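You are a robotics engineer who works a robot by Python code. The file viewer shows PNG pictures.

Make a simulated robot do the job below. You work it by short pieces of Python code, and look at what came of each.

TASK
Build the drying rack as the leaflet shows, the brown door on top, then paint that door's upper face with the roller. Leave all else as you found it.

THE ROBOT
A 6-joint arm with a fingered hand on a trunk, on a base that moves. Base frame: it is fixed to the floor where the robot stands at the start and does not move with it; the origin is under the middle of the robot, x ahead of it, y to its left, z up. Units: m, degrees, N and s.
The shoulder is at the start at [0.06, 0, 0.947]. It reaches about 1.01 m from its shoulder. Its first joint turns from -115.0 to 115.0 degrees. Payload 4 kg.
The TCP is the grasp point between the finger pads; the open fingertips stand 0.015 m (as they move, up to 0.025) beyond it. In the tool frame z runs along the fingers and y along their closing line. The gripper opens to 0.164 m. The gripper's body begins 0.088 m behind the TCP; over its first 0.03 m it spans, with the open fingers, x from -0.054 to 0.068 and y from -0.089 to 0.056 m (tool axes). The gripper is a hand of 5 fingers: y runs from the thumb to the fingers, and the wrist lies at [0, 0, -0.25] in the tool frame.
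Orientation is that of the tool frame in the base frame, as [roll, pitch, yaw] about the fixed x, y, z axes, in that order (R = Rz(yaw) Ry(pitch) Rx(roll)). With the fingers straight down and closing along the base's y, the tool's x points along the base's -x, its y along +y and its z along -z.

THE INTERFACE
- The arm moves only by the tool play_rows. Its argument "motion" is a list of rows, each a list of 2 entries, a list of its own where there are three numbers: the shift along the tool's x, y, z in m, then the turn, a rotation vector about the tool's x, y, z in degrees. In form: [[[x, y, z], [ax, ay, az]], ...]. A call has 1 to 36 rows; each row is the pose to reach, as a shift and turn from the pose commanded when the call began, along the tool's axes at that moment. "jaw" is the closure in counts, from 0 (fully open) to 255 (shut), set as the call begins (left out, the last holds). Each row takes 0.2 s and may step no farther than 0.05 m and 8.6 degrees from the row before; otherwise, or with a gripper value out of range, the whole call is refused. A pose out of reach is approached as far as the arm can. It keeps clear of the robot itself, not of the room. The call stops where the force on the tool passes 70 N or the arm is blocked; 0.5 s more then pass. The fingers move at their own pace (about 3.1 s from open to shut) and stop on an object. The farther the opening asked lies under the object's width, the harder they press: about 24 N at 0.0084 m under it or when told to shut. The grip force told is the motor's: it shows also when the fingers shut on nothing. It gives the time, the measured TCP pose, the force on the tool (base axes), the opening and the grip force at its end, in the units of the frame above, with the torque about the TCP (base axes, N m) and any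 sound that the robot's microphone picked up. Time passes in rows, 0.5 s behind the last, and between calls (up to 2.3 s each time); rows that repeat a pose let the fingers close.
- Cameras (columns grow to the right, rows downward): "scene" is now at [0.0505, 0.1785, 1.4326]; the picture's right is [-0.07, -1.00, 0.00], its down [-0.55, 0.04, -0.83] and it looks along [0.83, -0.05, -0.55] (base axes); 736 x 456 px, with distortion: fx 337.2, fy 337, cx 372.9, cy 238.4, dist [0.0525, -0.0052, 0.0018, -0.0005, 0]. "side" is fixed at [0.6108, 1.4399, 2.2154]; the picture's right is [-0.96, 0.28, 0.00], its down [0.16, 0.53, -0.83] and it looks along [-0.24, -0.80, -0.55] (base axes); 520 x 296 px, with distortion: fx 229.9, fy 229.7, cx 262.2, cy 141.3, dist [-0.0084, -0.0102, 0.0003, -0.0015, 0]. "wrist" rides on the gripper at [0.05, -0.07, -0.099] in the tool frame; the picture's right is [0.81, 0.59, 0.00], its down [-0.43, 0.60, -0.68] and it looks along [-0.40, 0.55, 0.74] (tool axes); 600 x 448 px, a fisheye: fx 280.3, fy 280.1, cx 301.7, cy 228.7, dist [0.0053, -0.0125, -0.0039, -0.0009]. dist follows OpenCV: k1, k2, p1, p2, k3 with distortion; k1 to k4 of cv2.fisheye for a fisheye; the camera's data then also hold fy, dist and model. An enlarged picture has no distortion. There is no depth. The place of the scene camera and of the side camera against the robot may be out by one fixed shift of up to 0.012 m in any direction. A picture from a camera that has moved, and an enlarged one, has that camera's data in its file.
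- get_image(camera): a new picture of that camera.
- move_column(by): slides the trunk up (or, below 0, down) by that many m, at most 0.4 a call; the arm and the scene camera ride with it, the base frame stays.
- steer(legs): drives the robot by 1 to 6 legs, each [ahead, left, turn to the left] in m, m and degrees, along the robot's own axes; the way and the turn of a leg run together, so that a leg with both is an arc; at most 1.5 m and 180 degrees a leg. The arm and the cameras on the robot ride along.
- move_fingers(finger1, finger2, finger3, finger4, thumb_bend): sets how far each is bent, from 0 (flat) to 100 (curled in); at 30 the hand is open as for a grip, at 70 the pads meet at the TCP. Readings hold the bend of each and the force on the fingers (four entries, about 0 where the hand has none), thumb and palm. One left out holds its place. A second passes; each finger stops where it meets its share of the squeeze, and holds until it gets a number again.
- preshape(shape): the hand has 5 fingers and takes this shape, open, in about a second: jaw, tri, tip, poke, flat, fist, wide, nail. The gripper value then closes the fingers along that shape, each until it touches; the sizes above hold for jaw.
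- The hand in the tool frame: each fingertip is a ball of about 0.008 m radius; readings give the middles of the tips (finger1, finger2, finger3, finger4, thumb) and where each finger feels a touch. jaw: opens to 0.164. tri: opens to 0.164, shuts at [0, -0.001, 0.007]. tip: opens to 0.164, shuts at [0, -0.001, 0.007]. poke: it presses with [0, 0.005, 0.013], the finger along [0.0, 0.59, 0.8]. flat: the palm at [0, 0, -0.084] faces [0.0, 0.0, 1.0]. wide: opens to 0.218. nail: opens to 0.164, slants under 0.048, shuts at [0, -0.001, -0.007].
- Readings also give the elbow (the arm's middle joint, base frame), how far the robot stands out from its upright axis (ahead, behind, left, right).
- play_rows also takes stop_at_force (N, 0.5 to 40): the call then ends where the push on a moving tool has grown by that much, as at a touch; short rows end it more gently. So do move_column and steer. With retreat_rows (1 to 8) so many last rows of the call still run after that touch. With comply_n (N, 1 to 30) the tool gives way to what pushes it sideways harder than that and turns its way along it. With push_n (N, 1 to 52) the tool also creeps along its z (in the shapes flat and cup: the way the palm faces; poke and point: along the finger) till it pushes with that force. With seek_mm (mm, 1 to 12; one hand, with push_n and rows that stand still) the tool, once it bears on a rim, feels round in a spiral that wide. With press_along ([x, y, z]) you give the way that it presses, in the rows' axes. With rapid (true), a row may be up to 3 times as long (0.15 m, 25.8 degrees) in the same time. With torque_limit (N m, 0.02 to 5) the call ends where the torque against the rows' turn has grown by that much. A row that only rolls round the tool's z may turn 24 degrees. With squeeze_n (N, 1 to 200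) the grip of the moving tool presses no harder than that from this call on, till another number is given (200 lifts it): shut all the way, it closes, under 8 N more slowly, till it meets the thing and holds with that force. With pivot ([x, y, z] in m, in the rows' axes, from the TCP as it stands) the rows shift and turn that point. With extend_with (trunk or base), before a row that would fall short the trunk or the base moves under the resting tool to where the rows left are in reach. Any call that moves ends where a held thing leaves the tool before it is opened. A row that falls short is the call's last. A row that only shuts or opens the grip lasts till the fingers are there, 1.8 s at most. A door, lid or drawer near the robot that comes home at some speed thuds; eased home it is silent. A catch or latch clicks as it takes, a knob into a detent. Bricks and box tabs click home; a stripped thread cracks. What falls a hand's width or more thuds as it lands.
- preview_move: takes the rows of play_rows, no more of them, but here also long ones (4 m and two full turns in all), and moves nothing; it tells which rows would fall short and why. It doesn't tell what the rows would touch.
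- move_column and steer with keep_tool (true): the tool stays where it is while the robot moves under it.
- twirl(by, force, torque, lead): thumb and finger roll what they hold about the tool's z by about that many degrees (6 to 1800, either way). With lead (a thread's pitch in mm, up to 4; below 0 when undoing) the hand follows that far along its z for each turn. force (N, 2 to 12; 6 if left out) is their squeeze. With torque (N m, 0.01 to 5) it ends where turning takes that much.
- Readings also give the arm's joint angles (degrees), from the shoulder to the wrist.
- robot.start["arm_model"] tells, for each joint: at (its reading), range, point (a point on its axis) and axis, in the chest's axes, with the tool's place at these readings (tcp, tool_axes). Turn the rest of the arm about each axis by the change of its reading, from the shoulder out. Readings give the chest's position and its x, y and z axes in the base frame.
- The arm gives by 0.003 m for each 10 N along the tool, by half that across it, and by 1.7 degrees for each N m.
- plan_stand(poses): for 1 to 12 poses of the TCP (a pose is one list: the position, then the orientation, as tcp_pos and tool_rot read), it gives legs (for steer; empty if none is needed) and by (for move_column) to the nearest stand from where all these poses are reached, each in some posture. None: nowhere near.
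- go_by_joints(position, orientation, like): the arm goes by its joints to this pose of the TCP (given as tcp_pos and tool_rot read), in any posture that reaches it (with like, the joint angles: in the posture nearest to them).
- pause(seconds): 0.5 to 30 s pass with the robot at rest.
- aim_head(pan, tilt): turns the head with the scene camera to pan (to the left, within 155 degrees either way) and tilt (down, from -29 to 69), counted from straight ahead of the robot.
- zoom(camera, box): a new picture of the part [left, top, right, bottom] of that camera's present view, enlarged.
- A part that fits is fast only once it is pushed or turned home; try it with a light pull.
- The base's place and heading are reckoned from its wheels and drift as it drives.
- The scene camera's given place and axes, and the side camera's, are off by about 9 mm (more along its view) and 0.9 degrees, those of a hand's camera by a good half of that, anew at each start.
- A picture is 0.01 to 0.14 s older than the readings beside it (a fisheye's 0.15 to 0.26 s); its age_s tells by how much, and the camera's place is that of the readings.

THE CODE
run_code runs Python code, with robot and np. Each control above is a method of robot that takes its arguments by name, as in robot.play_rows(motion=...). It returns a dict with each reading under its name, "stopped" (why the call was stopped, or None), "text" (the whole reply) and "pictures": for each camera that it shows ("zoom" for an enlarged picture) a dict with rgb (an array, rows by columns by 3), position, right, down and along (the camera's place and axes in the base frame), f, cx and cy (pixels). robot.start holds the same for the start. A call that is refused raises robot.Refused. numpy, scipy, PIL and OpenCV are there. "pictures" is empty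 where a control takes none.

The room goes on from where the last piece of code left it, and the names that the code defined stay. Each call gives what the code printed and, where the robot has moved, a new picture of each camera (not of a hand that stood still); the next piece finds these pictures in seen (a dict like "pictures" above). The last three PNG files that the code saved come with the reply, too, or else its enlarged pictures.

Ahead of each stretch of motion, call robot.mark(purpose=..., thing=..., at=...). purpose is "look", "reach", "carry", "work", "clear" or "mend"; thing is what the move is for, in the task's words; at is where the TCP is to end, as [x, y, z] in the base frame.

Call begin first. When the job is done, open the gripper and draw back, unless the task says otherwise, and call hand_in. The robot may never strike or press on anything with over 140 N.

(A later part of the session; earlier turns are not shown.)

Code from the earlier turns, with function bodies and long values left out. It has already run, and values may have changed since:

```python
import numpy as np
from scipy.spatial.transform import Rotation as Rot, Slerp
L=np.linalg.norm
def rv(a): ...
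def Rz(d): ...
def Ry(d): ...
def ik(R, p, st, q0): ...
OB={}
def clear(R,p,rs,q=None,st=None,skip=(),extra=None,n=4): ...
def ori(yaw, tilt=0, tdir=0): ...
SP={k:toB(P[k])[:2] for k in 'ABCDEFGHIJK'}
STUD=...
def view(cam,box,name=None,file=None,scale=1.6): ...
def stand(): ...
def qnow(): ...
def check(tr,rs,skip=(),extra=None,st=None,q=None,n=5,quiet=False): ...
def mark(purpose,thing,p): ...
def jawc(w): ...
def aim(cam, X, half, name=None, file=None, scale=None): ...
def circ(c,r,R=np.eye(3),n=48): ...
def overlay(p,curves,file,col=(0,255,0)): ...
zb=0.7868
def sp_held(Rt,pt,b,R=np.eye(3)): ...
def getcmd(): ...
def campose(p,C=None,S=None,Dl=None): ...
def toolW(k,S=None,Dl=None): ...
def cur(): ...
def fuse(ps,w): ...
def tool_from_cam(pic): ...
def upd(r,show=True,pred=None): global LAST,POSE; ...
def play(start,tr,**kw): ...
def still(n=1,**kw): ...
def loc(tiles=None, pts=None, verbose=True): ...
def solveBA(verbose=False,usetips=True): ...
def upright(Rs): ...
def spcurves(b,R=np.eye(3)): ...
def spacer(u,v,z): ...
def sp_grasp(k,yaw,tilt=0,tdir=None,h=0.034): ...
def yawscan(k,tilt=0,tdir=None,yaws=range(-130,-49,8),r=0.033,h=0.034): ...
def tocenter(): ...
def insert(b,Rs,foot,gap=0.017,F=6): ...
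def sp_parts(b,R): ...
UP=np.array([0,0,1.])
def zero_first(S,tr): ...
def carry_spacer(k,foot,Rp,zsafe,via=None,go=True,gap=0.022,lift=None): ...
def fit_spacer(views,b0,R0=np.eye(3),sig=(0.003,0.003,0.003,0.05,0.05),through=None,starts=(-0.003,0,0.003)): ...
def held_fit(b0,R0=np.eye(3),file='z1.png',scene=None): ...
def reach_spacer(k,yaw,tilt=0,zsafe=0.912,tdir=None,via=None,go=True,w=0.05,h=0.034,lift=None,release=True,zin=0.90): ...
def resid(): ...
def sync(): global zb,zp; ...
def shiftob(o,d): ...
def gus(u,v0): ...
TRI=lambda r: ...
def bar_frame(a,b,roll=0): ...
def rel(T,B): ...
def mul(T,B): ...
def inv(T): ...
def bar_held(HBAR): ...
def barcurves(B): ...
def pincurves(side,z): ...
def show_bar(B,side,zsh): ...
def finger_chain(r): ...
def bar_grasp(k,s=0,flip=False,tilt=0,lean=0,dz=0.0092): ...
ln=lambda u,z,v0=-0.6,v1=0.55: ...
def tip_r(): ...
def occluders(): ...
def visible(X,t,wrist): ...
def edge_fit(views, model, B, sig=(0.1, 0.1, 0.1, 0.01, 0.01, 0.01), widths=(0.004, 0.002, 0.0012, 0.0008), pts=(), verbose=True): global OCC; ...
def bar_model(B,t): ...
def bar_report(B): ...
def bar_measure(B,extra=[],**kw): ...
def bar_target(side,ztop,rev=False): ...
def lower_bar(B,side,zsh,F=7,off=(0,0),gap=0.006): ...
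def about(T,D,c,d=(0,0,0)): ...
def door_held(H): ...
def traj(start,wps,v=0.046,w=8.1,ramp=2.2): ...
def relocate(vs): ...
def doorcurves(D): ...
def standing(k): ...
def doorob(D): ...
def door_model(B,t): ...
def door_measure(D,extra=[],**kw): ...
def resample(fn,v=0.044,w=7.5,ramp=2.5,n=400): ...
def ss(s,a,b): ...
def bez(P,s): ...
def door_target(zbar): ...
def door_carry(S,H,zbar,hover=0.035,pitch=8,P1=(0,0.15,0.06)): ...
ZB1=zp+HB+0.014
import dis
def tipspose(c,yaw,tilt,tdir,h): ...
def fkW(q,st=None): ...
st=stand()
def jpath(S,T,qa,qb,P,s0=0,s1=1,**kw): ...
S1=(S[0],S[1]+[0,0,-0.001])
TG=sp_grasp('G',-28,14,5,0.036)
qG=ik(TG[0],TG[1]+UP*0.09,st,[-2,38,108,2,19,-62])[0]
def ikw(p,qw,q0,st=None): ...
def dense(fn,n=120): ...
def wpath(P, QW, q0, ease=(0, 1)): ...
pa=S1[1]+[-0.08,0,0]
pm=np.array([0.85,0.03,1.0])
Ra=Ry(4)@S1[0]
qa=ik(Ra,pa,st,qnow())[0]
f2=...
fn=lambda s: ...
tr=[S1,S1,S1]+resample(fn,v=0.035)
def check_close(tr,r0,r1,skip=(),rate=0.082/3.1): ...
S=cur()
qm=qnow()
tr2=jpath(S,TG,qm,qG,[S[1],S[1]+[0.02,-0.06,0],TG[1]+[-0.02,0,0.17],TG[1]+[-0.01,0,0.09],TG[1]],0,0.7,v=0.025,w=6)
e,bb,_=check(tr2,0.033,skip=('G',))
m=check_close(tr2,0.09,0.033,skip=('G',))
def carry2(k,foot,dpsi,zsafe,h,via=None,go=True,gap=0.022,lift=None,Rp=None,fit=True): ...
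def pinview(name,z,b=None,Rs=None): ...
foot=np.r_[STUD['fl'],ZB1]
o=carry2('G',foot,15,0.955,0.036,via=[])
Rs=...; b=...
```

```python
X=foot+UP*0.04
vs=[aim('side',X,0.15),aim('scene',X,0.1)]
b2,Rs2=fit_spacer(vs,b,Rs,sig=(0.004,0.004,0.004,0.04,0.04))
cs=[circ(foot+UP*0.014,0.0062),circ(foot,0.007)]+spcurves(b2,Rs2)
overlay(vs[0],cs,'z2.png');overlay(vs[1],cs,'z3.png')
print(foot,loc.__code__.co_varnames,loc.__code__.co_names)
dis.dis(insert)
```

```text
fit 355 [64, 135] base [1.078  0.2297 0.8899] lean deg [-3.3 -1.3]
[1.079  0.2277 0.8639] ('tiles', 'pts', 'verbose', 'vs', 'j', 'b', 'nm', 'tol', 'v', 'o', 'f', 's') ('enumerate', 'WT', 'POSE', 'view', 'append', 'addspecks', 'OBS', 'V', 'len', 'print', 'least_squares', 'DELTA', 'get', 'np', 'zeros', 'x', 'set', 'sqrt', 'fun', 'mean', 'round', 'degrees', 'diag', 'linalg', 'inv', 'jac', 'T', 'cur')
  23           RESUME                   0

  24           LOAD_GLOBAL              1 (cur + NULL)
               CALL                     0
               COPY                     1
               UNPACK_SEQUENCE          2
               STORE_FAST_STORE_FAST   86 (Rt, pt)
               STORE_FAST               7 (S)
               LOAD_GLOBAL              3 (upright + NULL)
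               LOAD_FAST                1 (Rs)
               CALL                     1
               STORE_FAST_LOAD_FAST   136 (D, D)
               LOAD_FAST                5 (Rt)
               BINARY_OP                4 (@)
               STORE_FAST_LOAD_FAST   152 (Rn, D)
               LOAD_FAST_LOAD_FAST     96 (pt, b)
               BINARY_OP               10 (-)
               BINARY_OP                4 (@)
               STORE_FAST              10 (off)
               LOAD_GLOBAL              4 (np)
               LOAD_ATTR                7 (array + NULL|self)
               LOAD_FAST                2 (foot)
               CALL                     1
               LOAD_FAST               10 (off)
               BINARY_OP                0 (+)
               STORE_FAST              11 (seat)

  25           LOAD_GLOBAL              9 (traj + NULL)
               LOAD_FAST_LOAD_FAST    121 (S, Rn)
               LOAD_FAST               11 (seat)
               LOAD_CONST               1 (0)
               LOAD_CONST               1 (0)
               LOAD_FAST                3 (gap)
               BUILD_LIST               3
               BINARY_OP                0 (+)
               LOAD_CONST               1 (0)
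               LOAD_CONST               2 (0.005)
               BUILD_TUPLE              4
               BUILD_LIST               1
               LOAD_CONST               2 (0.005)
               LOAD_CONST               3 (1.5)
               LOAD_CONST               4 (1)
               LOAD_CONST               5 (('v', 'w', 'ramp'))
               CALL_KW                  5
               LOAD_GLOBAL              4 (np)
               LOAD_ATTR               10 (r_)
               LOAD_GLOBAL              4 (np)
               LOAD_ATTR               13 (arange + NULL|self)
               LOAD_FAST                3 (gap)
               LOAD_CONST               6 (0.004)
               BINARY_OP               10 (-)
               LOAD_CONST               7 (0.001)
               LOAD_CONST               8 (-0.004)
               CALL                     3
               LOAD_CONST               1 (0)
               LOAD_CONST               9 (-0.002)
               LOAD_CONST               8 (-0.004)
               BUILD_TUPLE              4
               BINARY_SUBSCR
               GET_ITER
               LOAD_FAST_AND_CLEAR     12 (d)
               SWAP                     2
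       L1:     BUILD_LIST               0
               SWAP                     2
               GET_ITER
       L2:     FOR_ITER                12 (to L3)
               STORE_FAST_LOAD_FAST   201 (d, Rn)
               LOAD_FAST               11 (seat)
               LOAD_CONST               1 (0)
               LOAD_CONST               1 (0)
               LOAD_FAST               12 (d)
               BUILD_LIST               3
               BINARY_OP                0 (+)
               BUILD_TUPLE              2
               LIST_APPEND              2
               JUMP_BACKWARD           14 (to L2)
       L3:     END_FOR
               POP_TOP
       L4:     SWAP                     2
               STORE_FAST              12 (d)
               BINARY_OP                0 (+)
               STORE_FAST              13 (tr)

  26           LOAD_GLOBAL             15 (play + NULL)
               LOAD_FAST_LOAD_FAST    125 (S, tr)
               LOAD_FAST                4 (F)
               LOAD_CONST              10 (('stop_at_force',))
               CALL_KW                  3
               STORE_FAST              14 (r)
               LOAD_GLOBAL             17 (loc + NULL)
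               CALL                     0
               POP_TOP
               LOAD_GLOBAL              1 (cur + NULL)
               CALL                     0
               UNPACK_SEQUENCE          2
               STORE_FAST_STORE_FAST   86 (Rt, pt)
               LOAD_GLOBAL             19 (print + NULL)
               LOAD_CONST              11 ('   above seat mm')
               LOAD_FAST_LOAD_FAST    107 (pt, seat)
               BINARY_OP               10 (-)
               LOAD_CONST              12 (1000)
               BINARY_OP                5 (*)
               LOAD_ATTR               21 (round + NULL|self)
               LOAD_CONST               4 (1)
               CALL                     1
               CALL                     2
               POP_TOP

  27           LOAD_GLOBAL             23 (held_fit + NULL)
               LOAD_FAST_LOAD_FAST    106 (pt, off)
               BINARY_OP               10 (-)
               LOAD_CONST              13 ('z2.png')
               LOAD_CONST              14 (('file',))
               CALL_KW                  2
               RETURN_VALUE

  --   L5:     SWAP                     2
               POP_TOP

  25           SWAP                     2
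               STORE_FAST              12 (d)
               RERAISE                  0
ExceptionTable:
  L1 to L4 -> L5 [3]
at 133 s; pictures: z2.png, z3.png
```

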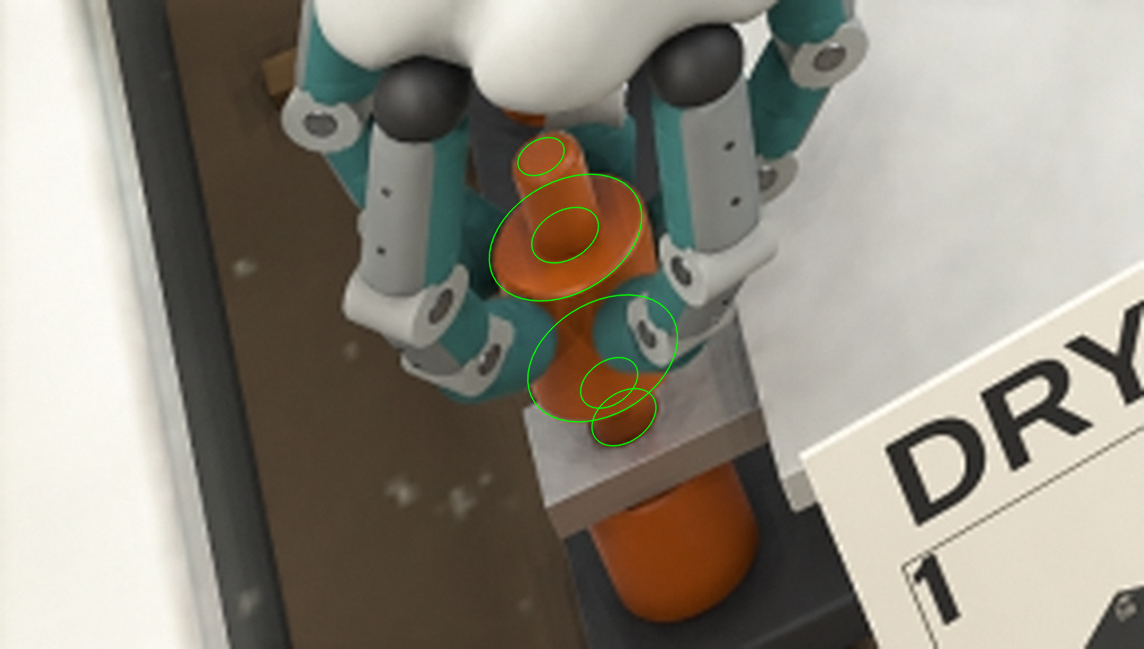

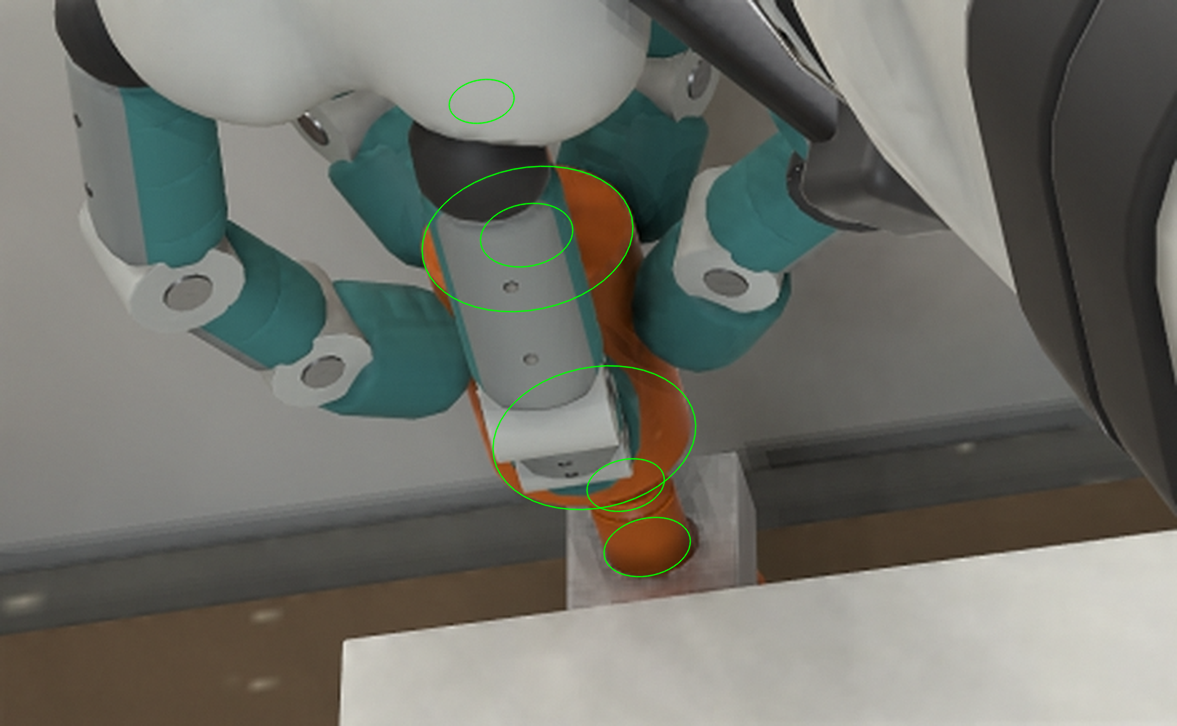

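```python
def insert2(b,Rs,foot,gap=0.018,F=8,frac=None,off=(0,0)):
    S=Rt,pt=cur();w=Rot.from_matrix(upright(Rs)).as_rotvec()
    for fr in ([frac] if frac is not None else [1,0.8,0.6,0.4,0.2,0]):
        Dm=rv(w*fr);Rn=Dm@Rt;o=Dm@(pt-b);seat=np.array(foot)+o+np.r_[off,0]
        q,e=ik(Rn,seat+UP*gap,stand(),qnow())
        if e<1e-4 and q[2]>13: break
    print('  righting',fr,'q',q.round(0))
    tr=traj(S,[(Rn,seat+UP*gap,0,0.005)],v=0.005,w=1.5,ramp=1)+[(Rn,seat+UP*d) for d in np.r_[np.arange(gap-0.004,0.001,-0.004),0,-0.002,-0.004]]
    r=play(S,tr,stop_at_force=F);loc();Rt,pt=cur();print('   above seat mm',((pt-seat)*1000).round(1))
    return held_fit(pt-o,file=None)
b,Rs=insert2(np.array([1.0778,0.2299,0.890]),Rs2,foot)
pinview('fl',ZB1,foot,np.eye(3))
```

```text
righting 0.4 q [-24.  76.  21.  -1.  70. -53.]
t 134.8 stop stopped in row 7: the force on the tool changed by as much as was asked; the commanded pose now lies on the row's line, as far along as the tool got p [1.0794 0.2268 0.9209] F [-0.   0.2  1.1] M [ 0.01  0.02 -0.03] w 0.026 gf 19.9 bend [65.0, 64.0, 63.0, 64.0, 64.0] ff [16.4, 19.7, 19.4, 20.2, 19.2, 0.0] q [-24.   77.3  18.6  -0.8  71.1 -53. ] chest z 1.1292
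   >> ['touch: [[0.0153, -0.0037, 0.0074], [0.0092, 0.0141, 0.0064], [-0.0101, 0.0143, 0.0047], [-0.0159, -0.0038, 0.0062], [-0.0005, -0.015, 0.0079]]', "stopped in row 7: the force on the tool changed by as much as was asked; the commanded pose now lies on the row's line, as far along as the tool got"]
   off target [ 3.4  1.  18.5]
   loc: too few specks
   above seat mm [ 3.4  1.  14.5]
  fit 500 [346] base [1.0827 0.2292 0.8796] lean deg [-0.4 -0.2]
  in hand [ 5.2 -1.9 41.1]
at 135 s; pictures: scene, wrist, side, z2.png, z3.png, z1.png
```

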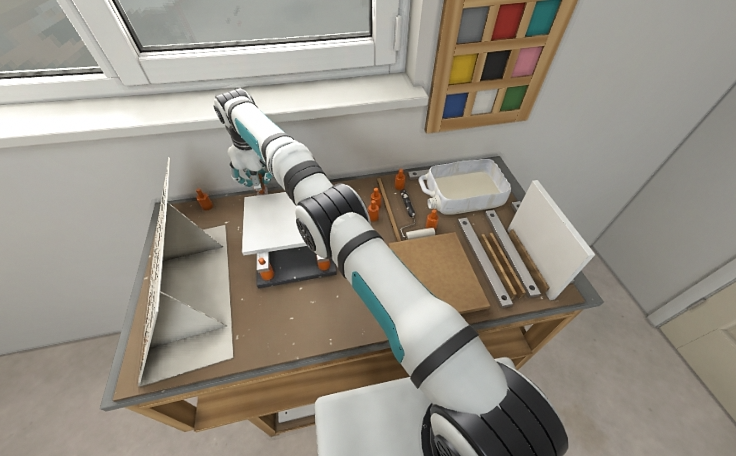

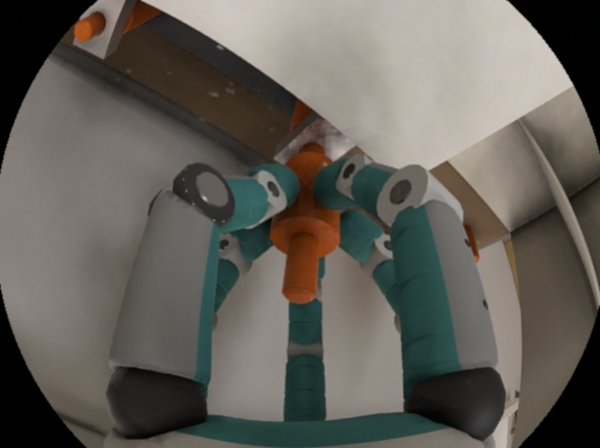

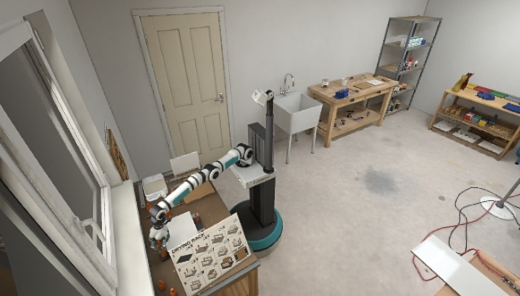

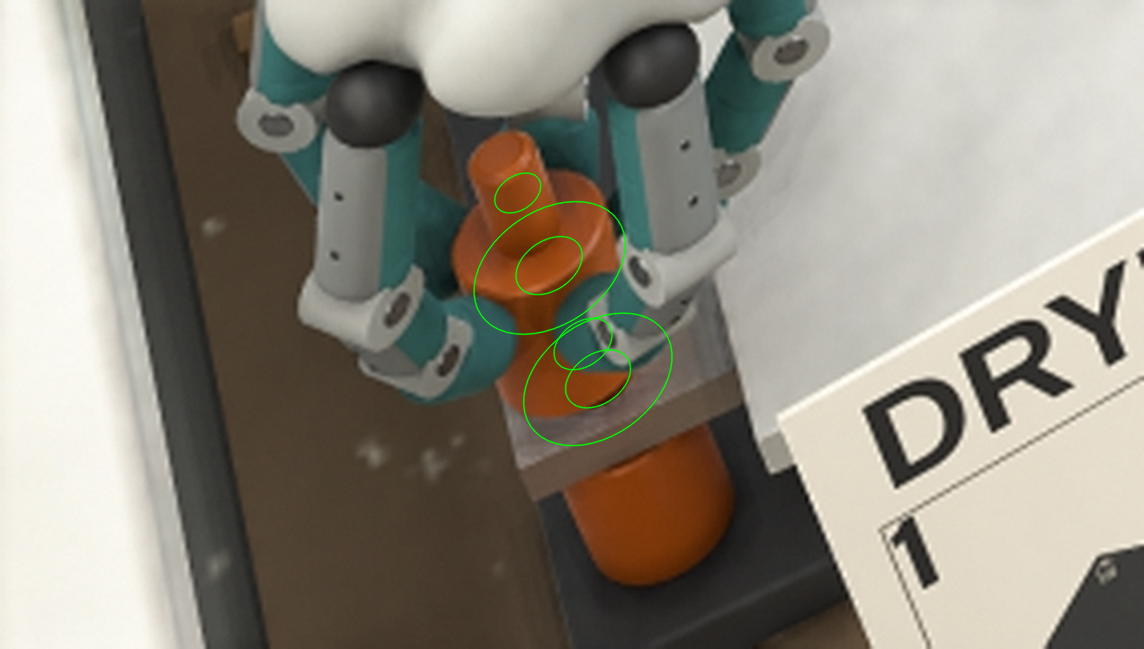

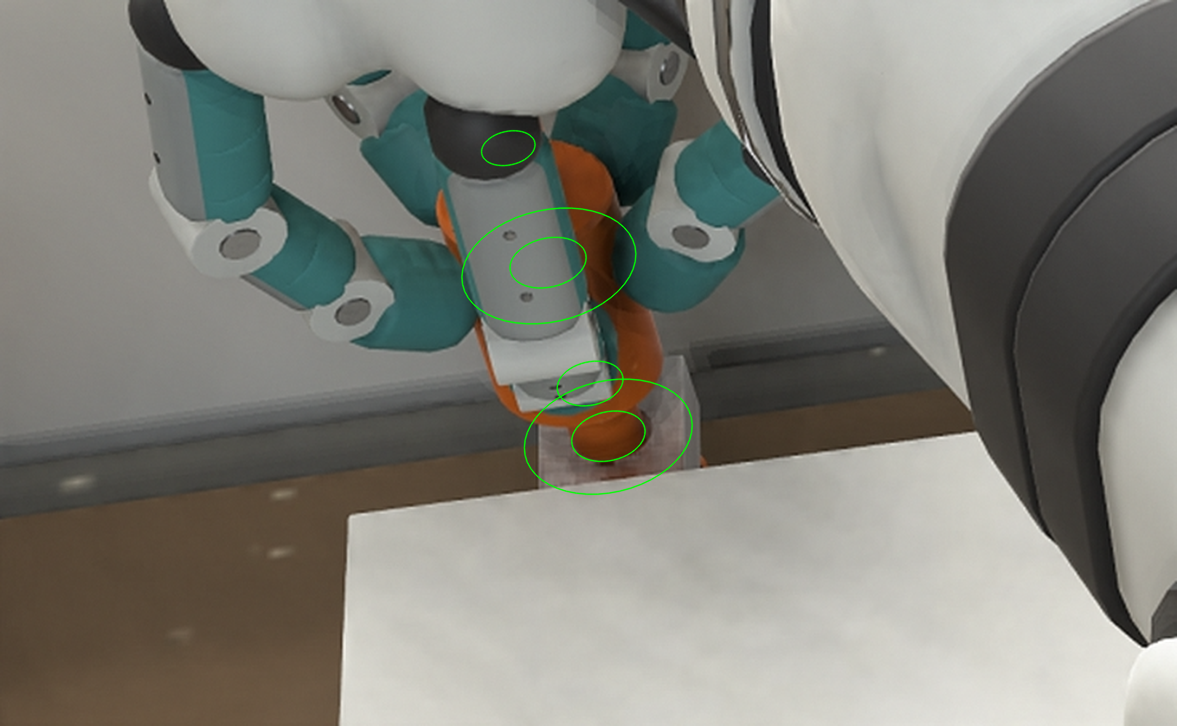

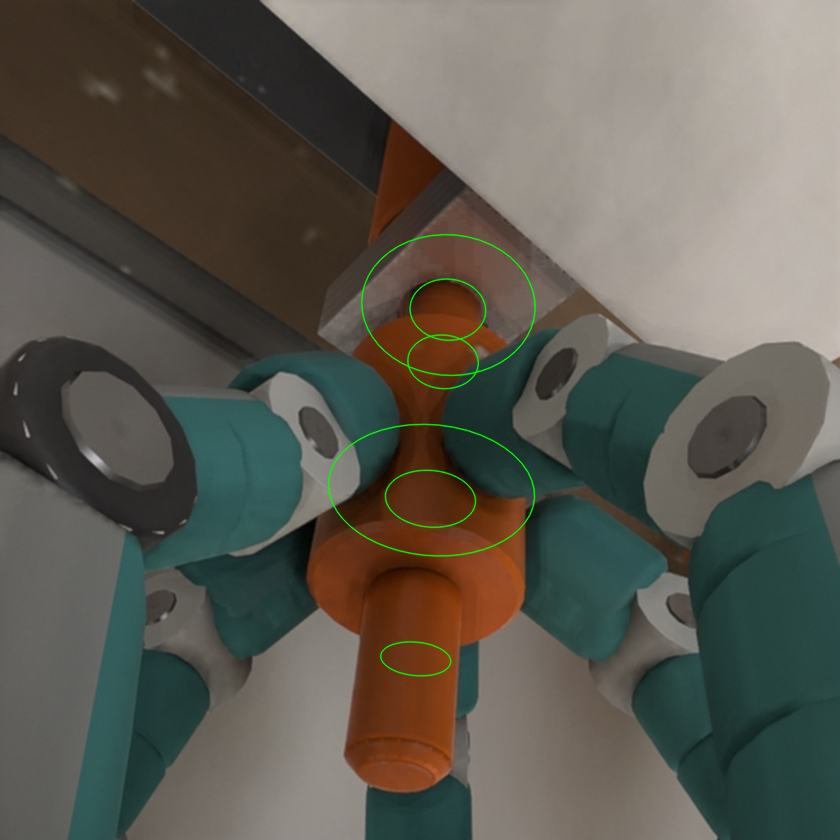

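```python
X=foot+UP*0.04
vs=[aim('side',X,0.15),aim('scene',X,0.1)]
b2,Rs2=fit_spacer(vs,np.array([1.0827,0.2292,0.878]),Rs,sig=(0.004,0.004,0.001,0.04,0.04))
cs=[circ(foot+UP*0.014,0.0062),circ(foot,0.007)]+spcurves(b2,Rs2)
overlay(vs[0],cs,'z2.png');overlay(vs[1],cs,'z3.png')
dis.dis(upd);dis.dis(cur);dis.dis(fuse)
```

```text
LOAD_FAST                4 (ps)
                LOAD_CONST              27 (0)
                BINARY_SUBSCR
                LOAD_CONST               1 (1)
                BINARY_SUBSCR
                LOAD_FAST                2 (pred)
                LOAD_CONST               1 (1)
                BINARY_SUBSCR
                BINARY_OP               10 (-)
                LOAD_FAST                8 (Rw)
                LOAD_ATTR               40 (T)
                BINARY_OP                4 (@)
                LOAD_CONST              28 (1000)
                BINARY_OP                5 (*)
                LOAD_ATTR               37 (round + NULL|self)
                LOAD_CONST               1 (1)
                CALL                     1
                LOAD_GLOBAL             26 (np)
                LOAD_ATTR               43 (degrees + NULL|self)
                LOAD_FAST                8 (Rw)
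                LOAD_GLOBAL             44 (Rot)
                LOAD_ATTR               47 (from_matrix + NULL|self)
                LOAD_FAST                4 (ps)
                LOAD_CONST              27 (0)
                BINARY_SUBSCR
                LOAD_CONST              27 (0)
                BINARY_SUBSCR
                LOAD_FAST                2 (pred)
                LOAD_CONST              27 (0)
                BINARY_SUBSCR
                LOAD_ATTR               40 (T)
                BINARY_OP                4 (@)
                CALL                     1
                LOAD_ATTR               49 (as_rotvec + NULL|self)
                CALL                     0
                BINARY_OP                4 (@)
                CALL                     1
                LOAD_ATTR               37 (round + NULL|self)
                LOAD_CONST               5 (2)
                CALL                     1
                CALL                     3
                POP_TOP

  30    L3:     LOAD_FAST                0 (r)
                LOAD_CONST              29 ('text')
                BINARY_SUBSCR
                LOAD_ATTR               51 (split + NULL|self)
                LOAD_CONST              30 ('\n')
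                CALL                     1
                GET_ITER
                LOAD_FAST_AND_CLEAR     10 (l)
                SWAP                     2
        L4:     BUILD_LIST               0
                SWAP                     2
                GET_ITER
        L5:     FOR_ITER                34 (to L8)
                STORE_FAST_LOAD_FAST   170 (l, l)
                LOAD_ATTR               51 (split + NULL|self)
                LOAD_CONST              31 (':')
                CALL                     1
                LOAD_CONST              27 (0)
                BINARY_SUBSCR
                LOAD_GLOBAL             52 (KEYS0)
                CONTAINS_OP              1
        L6:     POP_JUMP_IF_TRUE         2 (to L7)
                JUMP_BACKWARD           32 (to L5)
        L7:     LOAD_FAST               10 (l)
                LIST_APPEND              2
                JUMP_BACKWARD           36 (to L5)
        L8:     END_FOR
                POP_TOP
        L9:     STORE_FAST              11 (ex)
                STORE_FAST              10 (l)

  31            LOAD_FAST               11 (ex)
                TO_BOOL
                POP_JUMP_IF_FALSE       12 (to L10)
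                LOAD_GLOBAL             35 (print + NULL)
                LOAD_CONST              32 ('   >>')
                LOAD_FAST               11 (ex)
                CALL                     2
                POP_TOP

  32   L10:     LOAD_FAST                0 (r)
                RETURN_VALUE

  --   L11:     SWAP                     2
                POP_TOP

  30            SWAP                     2
                STORE_FAST              10 (l)
                RERAISE                  0
ExceptionTable:
  L4 to L6 -> L11 [2]
  L7 to L9 -> L11 [2]
 16           RESUME                   0
              LOAD_GLOBAL              1 (toolW + NULL)
              LOAD_GLOBAL              2 (POSE)
              CALL                     1
              RETURN_VALUE
  17            RESUME                   0

  18            LOAD_GLOBAL              0 (np)
                LOAD_ATTR                3 (array + NULL|self)
                LOAD_FAST                1 (w)
                LOAD_GLOBAL              4 (float)
                CALL                     2
                STORE_FAST               1 (w)
                LOAD_GLOBAL              6 (Rot)
                LOAD_ATTR                9 (from_matrix + NULL|self)
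                LOAD_FAST                0 (ps)
                GET_ITER
                LOAD_FAST_AND_CLEAR      2 (a)
                LOAD_FAST_AND_CLEAR      3 (b)
                SWAP                     3
        L1:     BUILD_LIST               0
                SWAP                     2
                GET_ITER
        L2:     FOR_ITER                 7 (to L3)
                UNPACK_SEQUENCE          2
                STORE_FAST_STORE_FAST   35 (a, b)
                LOAD_FAST                2 (a)
                LIST_APPEND              2
                JUMP_BACKWARD            9 (to L2)
        L3:     END_FOR
                POP_TOP
        L4:     SWAP                     3
                STORE_FAST               3 (b)
                STORE_FAST               2 (a)
                CALL                     1
                LOAD_ATTR               11 (mean + NULL|self)
                LOAD_FAST                1 (w)
                CALL                     1
                LOAD_ATTR               13 (as_matrix + NULL|self)
                CALL                     0
                LOAD_GLOBAL              0 (np)
                LOAD_ATTR                3 (array + NULL|self)
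                LOAD_FAST                0 (ps)
                GET_ITER
                LOAD_FAST_AND_CLEAR      2 (a)
                LOAD_FAST_AND_CLEAR      3 (b)
                SWAP                     3
        L5:     BUILD_LIST               0
                SWAP                     2
                GET_ITER
        L6:     FOR_ITER                 7 (to L7)
                UNPACK_SEQUENCE          2
                STORE_FAST_STORE_FAST   35 (a, b)
                LOAD_FAST                3 (b)
                LIST_APPEND              2
                JUMP_BACKWARD            9 (to L6)
        L7:     END_FOR
                POP_TOP
        L8:     SWAP                     3
                STORE_FAST               3 (b)
                STORE_FAST               2 (a)
                CALL                     1
                LOAD_FAST                1 (w)
                LOAD_CONST               0 (None)
                LOAD_CONST               0 (None)
                BUILD_SLICE              2
                LOAD_CONST               0 (None)
                BUILD_TUPLE              2
                BINARY_SUBSCR
                BINARY_OP                5 (*)
                LOAD_ATTR               15 (sum + NULL|self)
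                LOAD_CONST               1 (0)
                CALL                     1
                LOAD_FAST                1 (w)
                LOAD_ATTR               15 (sum + NULL|self)
                CALL                     0
                BINARY_OP               11 (/)
                BUILD_TUPLE              2
                RETURN_VALUE

  --    L9:     SWAP                     2
                POP_TOP

  18            SWAP                     3
                STORE_FAST               3 (b)
                STORE_FAST               2 (a)
                RERAISE                  0

  --   L10:     SWAP                     2
                POP_TOP

  18            SWAP                     3
                STORE_FAST               3 (b)
                STORE_FAST               2 (a)
                RERAISE                  0
ExceptionTable:
  L1 to L4 -> L9 [5]
  L5 to L8 -> L10 [6]
at 135 s; pictures: z2.png, z3.png
```

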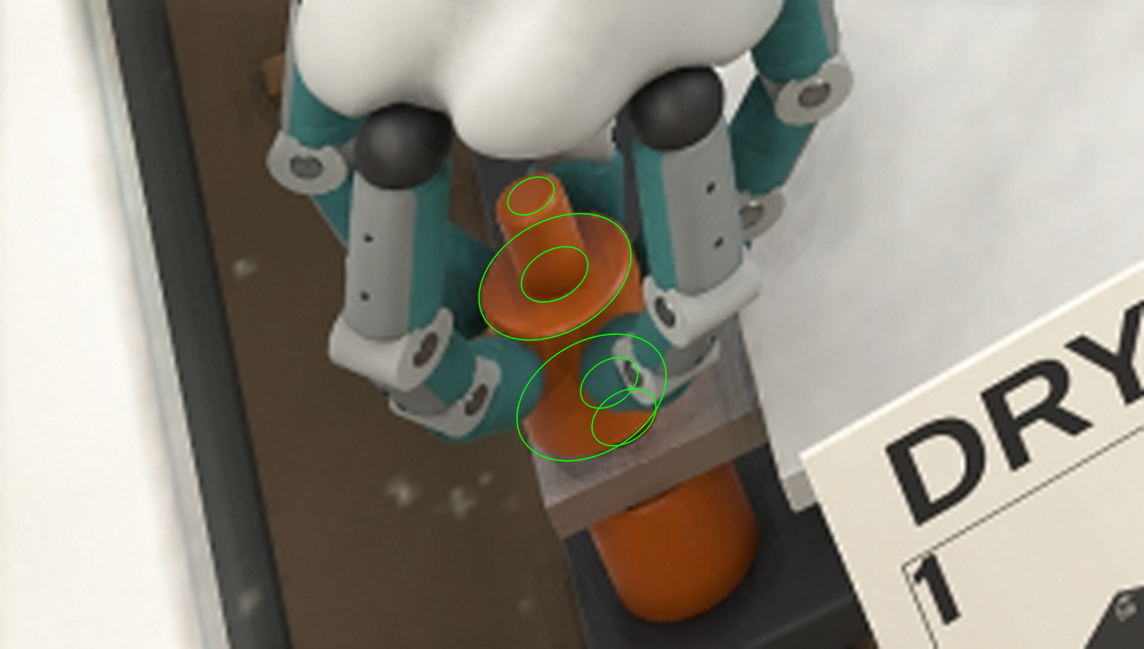

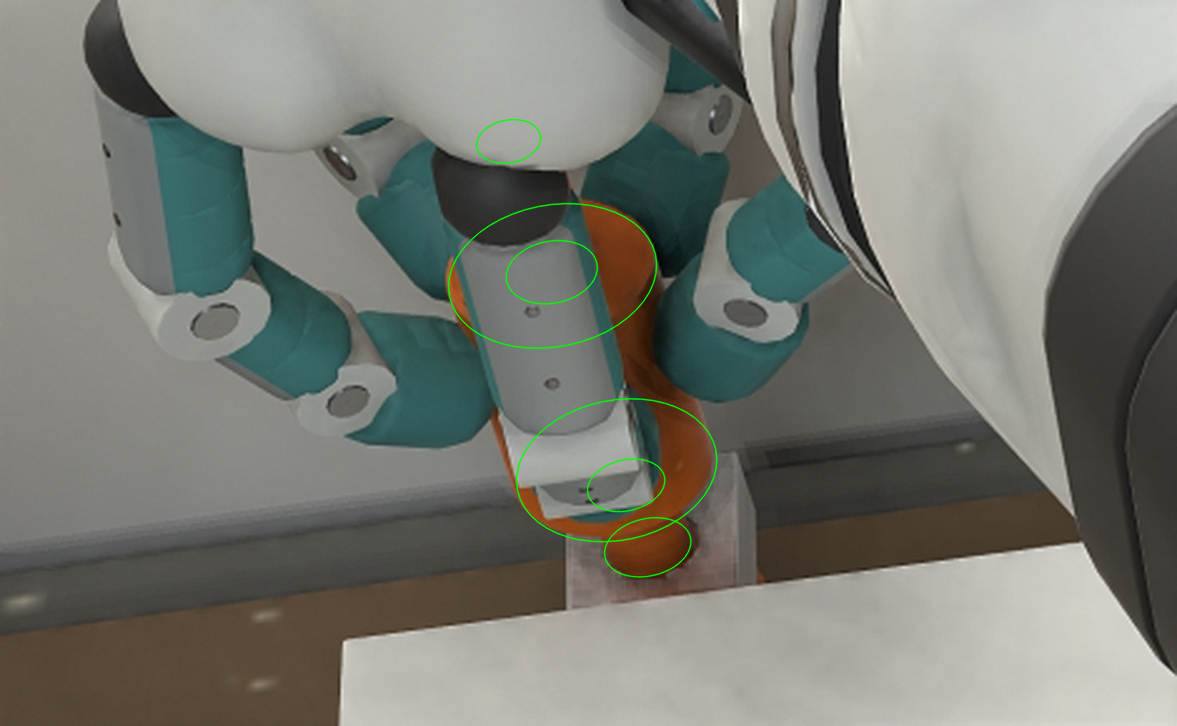

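```python
print(b2,np.degrees(Rs2[:2,2]))
mark('mend','spacer',cur()[1]+[-0.004,0,-0.014])
b,Rs=insert2(b2,Rs2,foot,gap=0.016,frac=0)
pinview('fl',ZB1,foot,np.eye(3))
```

```text
[1.0832 0.2292 0.8779] [-3.5551 -1.4738]
  righting 0 q [-24.  74.  25.  -1.  68. -53.]
t 137.3 stop stopped in row 8: the force on the tool changed by as much as was asked; the commanded pose now lies on the row's line, as far along as the tool got p [1.0747 0.2259 0.9073] F [ 2.5 -0.6  1.1] M [-0.02 -0.01 -0.01] w 0.0259 gf 20.5 bend [65.0, 64.0, 63.0, 64.0, 64.0] ff [15.6, 19.5, 19.9, 21.2, 18.6, 0.2] q [-24.1  73.8  27.   -1.   66.1 -52.8] chest z 1.1292
   >> ['touch: [[0.0142, -0.0038, 0.0065], [0.0089, 0.014, 0.0063], [-0.0108, 0.0143, 0.0049], [-0.0158, -0.0039, 0.006], [-0.0001, -0.0144, 0.0068]]', "stopped in row 8: the force on the tool changed by as much as was asked; the commanded pose now lies on the row's line, as far along as the tool got"]
   off target [-0.5  0.6  4.3]
   loc: too few specks
   above seat mm [-0.5  0.6  0.3]
  fit 501 [337] base [1.0783 0.2282 0.8661] lean deg [-0.4  0.4]
  in hand [ 4.9 -2.  41.1]
at 137 s; pictures: scene, wrist, side, z2.png, z3.png, z1.png
```

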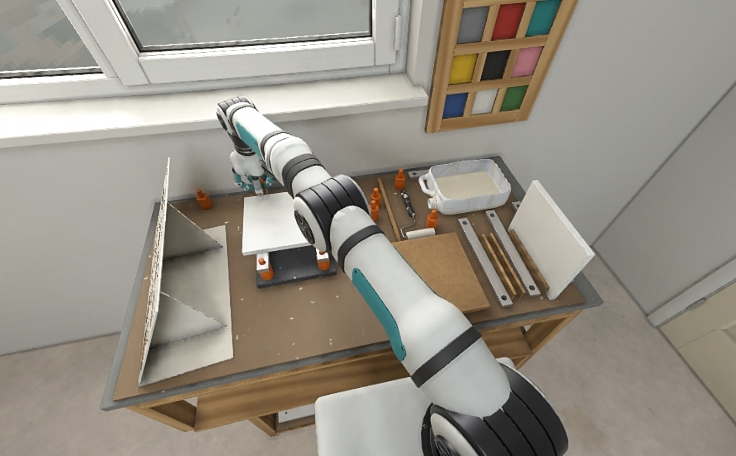

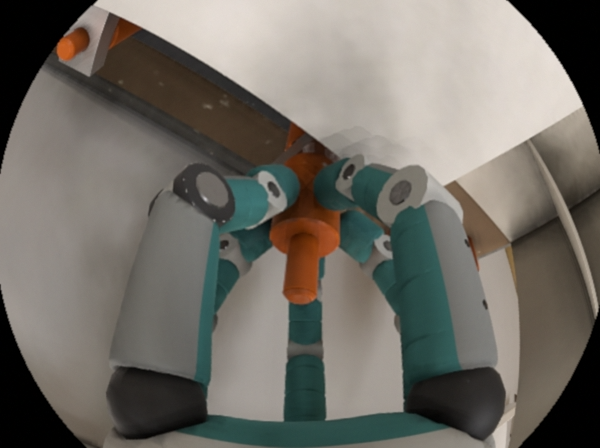

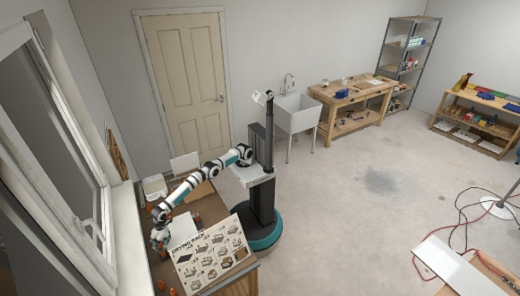

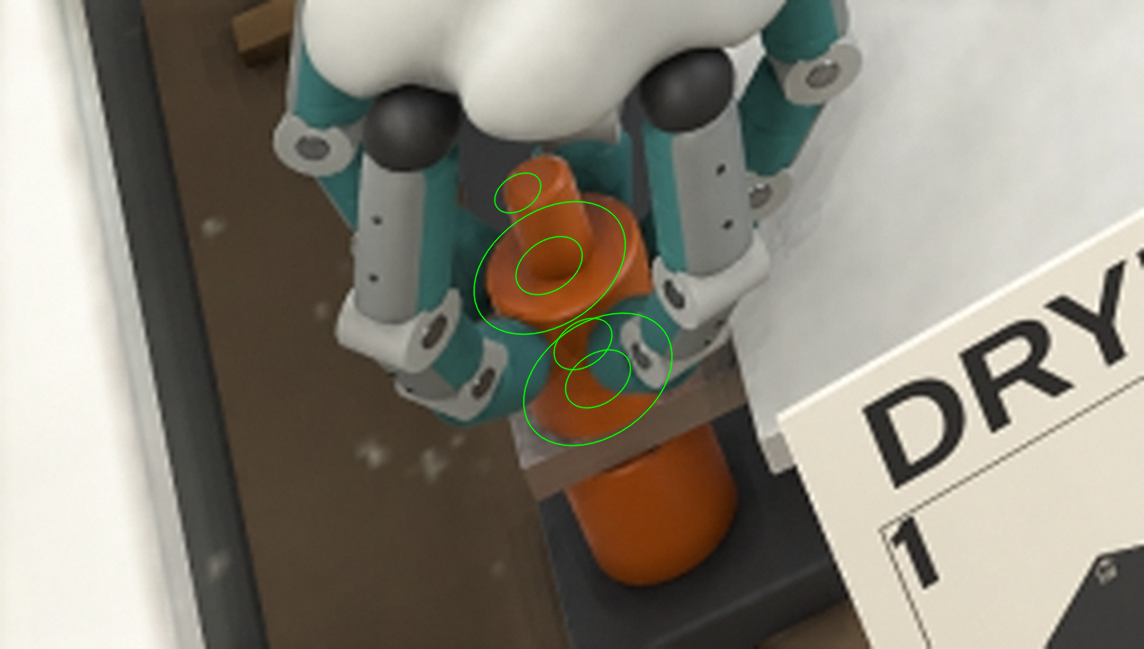

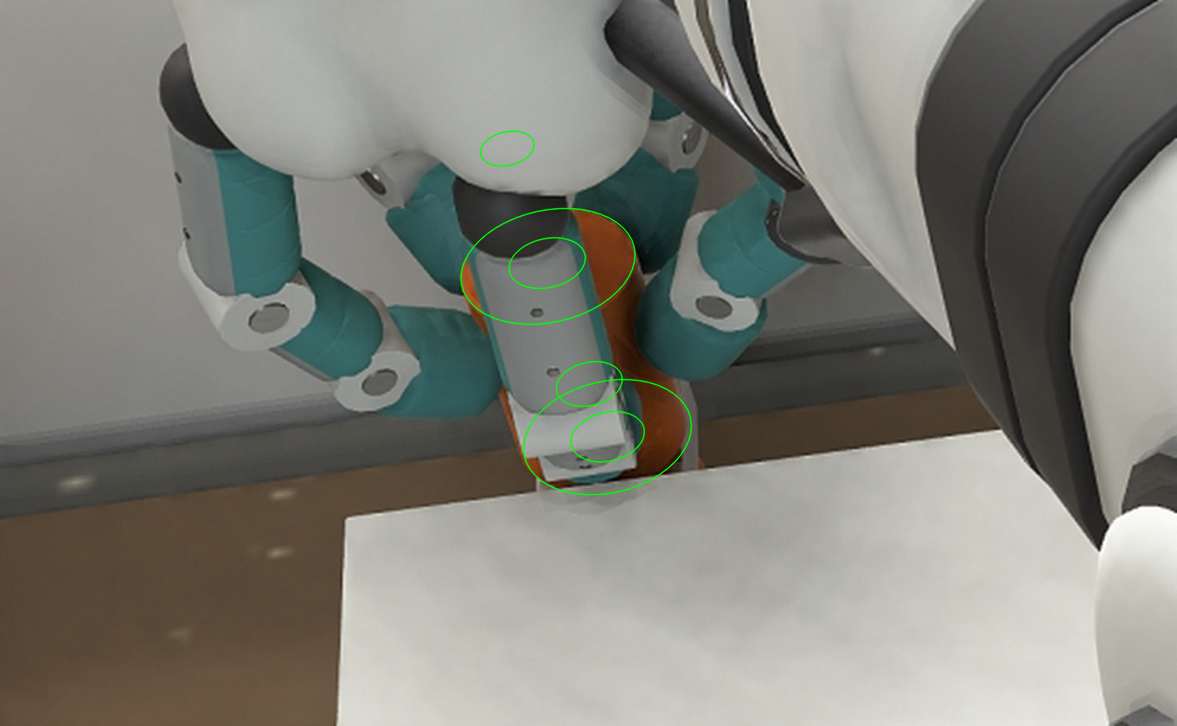

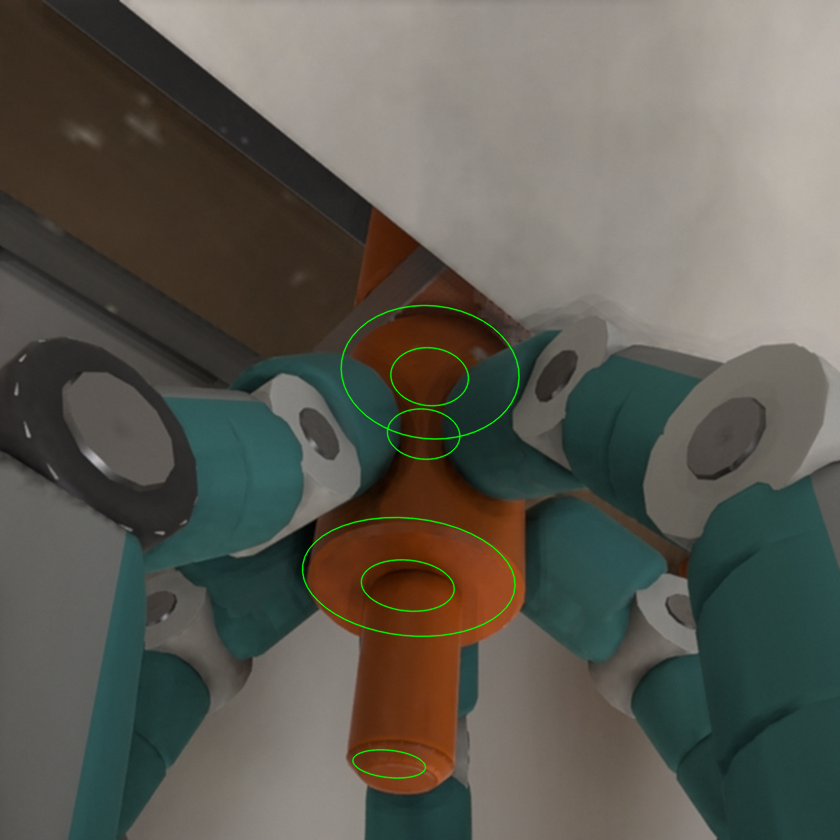

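```python
OB['fl2']=spacer(*STUD['fl'],ZB1)
def scan2(k,tilt,td,yaws,r=0.031,h=0.036):
    o=[(clear(*sp_grasp(k,y,tilt,td,h),r,skip=(k,'bench'))[0],y) for y in yaws]
    o.sort(reverse=True);print(k,tilt,td,o[:3])
for k in 'ED':
    for tilt,td in[(8,0),(8,-30),(8,30),(0,0)]: scan2(k,tilt,td,range(-66,6,4))
print(spacer(*STUD['fl'],ZB1))
```

```text
E 8 0 [((0.0074, 'D', 'f4'), -38), ((0.0053, 'D', 't3'), -42), ((0.0046, 'D', 'f4'), -34)]
E 8 -30 [((0.0074, 'D', 't4'), -38), ((0.0055, 'D', 't3'), -42), ((0.0047, 'D', 't4'), -34)]
E 8 30 [((0.0068, 'D', 'f4'), -38), ((0.0046, 'D', 'f3'), -42), ((0.0038, 'D', 'f4'), -34)]
E 0 0 [((0.0053, 'D', 'f4'), -38), ((0.003, 'D', 'f3'), -42), ((0.0022, 'D', 'f4'), -34)]
D 8 0 [((0.0041, 'E', 'f2'), -2), ((0.0027, 'E', 'f1'), -6), ((0.001, 'E', 'f2'), 2)]
D 8 -30 [((0.0047, 'E', 'f2'), -2), ((0.0021, 'E', 'f1'), -6), ((0.0016, 'E', 'f2'), 2)]
D 8 30 [((0.0037, 'E', 'f2'), -2), ((0.0033, 'E', 'f1'), -6), ((0.0006, 'E', 'f2'), 2)]
D 0 0 [((0.0053, 'E', 'f2'), -2), ((0.003, 'E', 'f1'), -6), ((0.0022, 'E', 'f2'), 2)]
('u', [('c', array([1.079 , 0.2277]), 0.016, np.float64(0.8639483833499642), np.float64(0.9089483833499642)), ('c', array([1.079 , 0.2277]), 0.007, np.float64(0.9089483833499642), np.float64(0.9369483833499641))])
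at 137 s; pictures: none, as the robot has not moved
```

```python
def reach2(k,yaw,tilt,tdir,zsafe,h=0.036,w=0.046,hover=0,via=None,lift=None,go=True,zin=0.91,skip=()):
    S=cur();Rg,pg=sp_grasp(k,yaw,tilt,tdir,h)
    back=lambda R,p,z:p-R[:,2]*0.5*(z-p[2])*[1,1,0]+UP*(z-p[2])
    end=back(Rg,pg,pg[2]+hover)
    wps=[(None,back(*S,zsafe) if lift is None else lift,0.02)]+(via or [])+[(Rg,back(Rg,pg,zin),0.02),(Rg,end,0,0.03)]
    tr=[S]+traj(S,wps)
    e,bb,_=check(tr,w/2+0.008,skip=skip)
    if not go or e>0.5 or bb[0][0]<0.002: print('NOT MOVED');return
    mark('reach','spacer',pg)
    play(S,tr,jaw=jawc(w));loc()
    p=view('wrist',[190,80,420,310],None,None,1.4);b0,_=fit_spacer([p],np.r_[SP[k],zb],sig=(0.003,0.003,0.003,0.003,0.003))
    overlay(p,spcurves(b0),'z1.png');print('   spacer - model',((b0-np.r_[SP[k],zb])*1000).round(1))
    return b0
reach2('E',-38,8,0,0.965,hover=0.03,via=[(ori(-30,10,5),[0.99,-0.04,0.955],0.04)],go=False)
b0=reach2('E',-38,8,0,0.965,hover=0.03,via=[(ori(-30,10,5),[0.99,-0.04,0.955],0.04)])
X=foot;cs=spcurves(foot);overlay(aim('side',X+UP*0.02,0.15),cs,'z2.png');overlay(aim('scene',X+UP*0.02,0.12),cs,'z3.png')
```

```text
16 rows; ik err 0.0 qmin [-24.  39.  26.  -1.  40. -54.] qmax [ -1.  74.  86.  -0.  68. -51.] dq 11.0 
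   [(0.0033, 'fl2', 't3', 0), (0.0055, 'door1', 't1', 0), (0.0133, 'E', 't3', 14), (0.0178, 'D', 'f3', 15), (0.0205, 'bl1', 't1', 0)]
NOT MOVED
16 rows; ik err 0.0 qmin [-24.  39.  26.  -1.  40. -54.] qmax [ -1.  74.  86.  -0.  68. -51.] dq 11.0 
   [(0.0033, 'fl2', 't3', 0), (0.0055, 'door1', 't1', 0), (0.0133, 'E', 't3', 14), (0.0178, 'D', 'f3', 15), (0.0205, 'bl1', 't1', 0)]
t 142.0 stop None p [ 0.9723 -0.0961  0.8606] F [-0.8  0.5 -0.3] M [-0.01  0.    0.  ] w 0.0476 gf 0.0 bend [59.0, 59.0, 59.0, 59.0, 58.0] ff [0.0, 0.1, 0.1, 0.0, 0.0, 0.0] q [ -0.7  45.4  86.5   0.   40.2 -51.5] chest z 1.1301
   off target [-4.2 -2.   0.8]
   loc 4 specks rms 0.43 delta [-0.7  1.1  0.2] [-0.05 -0.01 -0.14] sd [0.3 0.3 0.7] p [ 0.9716 -0.095   0.8608]
  fit 490 [288] base [ 0.9787 -0.0946  0.7888] lean deg [0.2 0.2]
   spacer - model [-0.9 -0.5  1.9]
at 142 s; pictures: scene, wrist, side, z1.png, z2.png, z3.png
```

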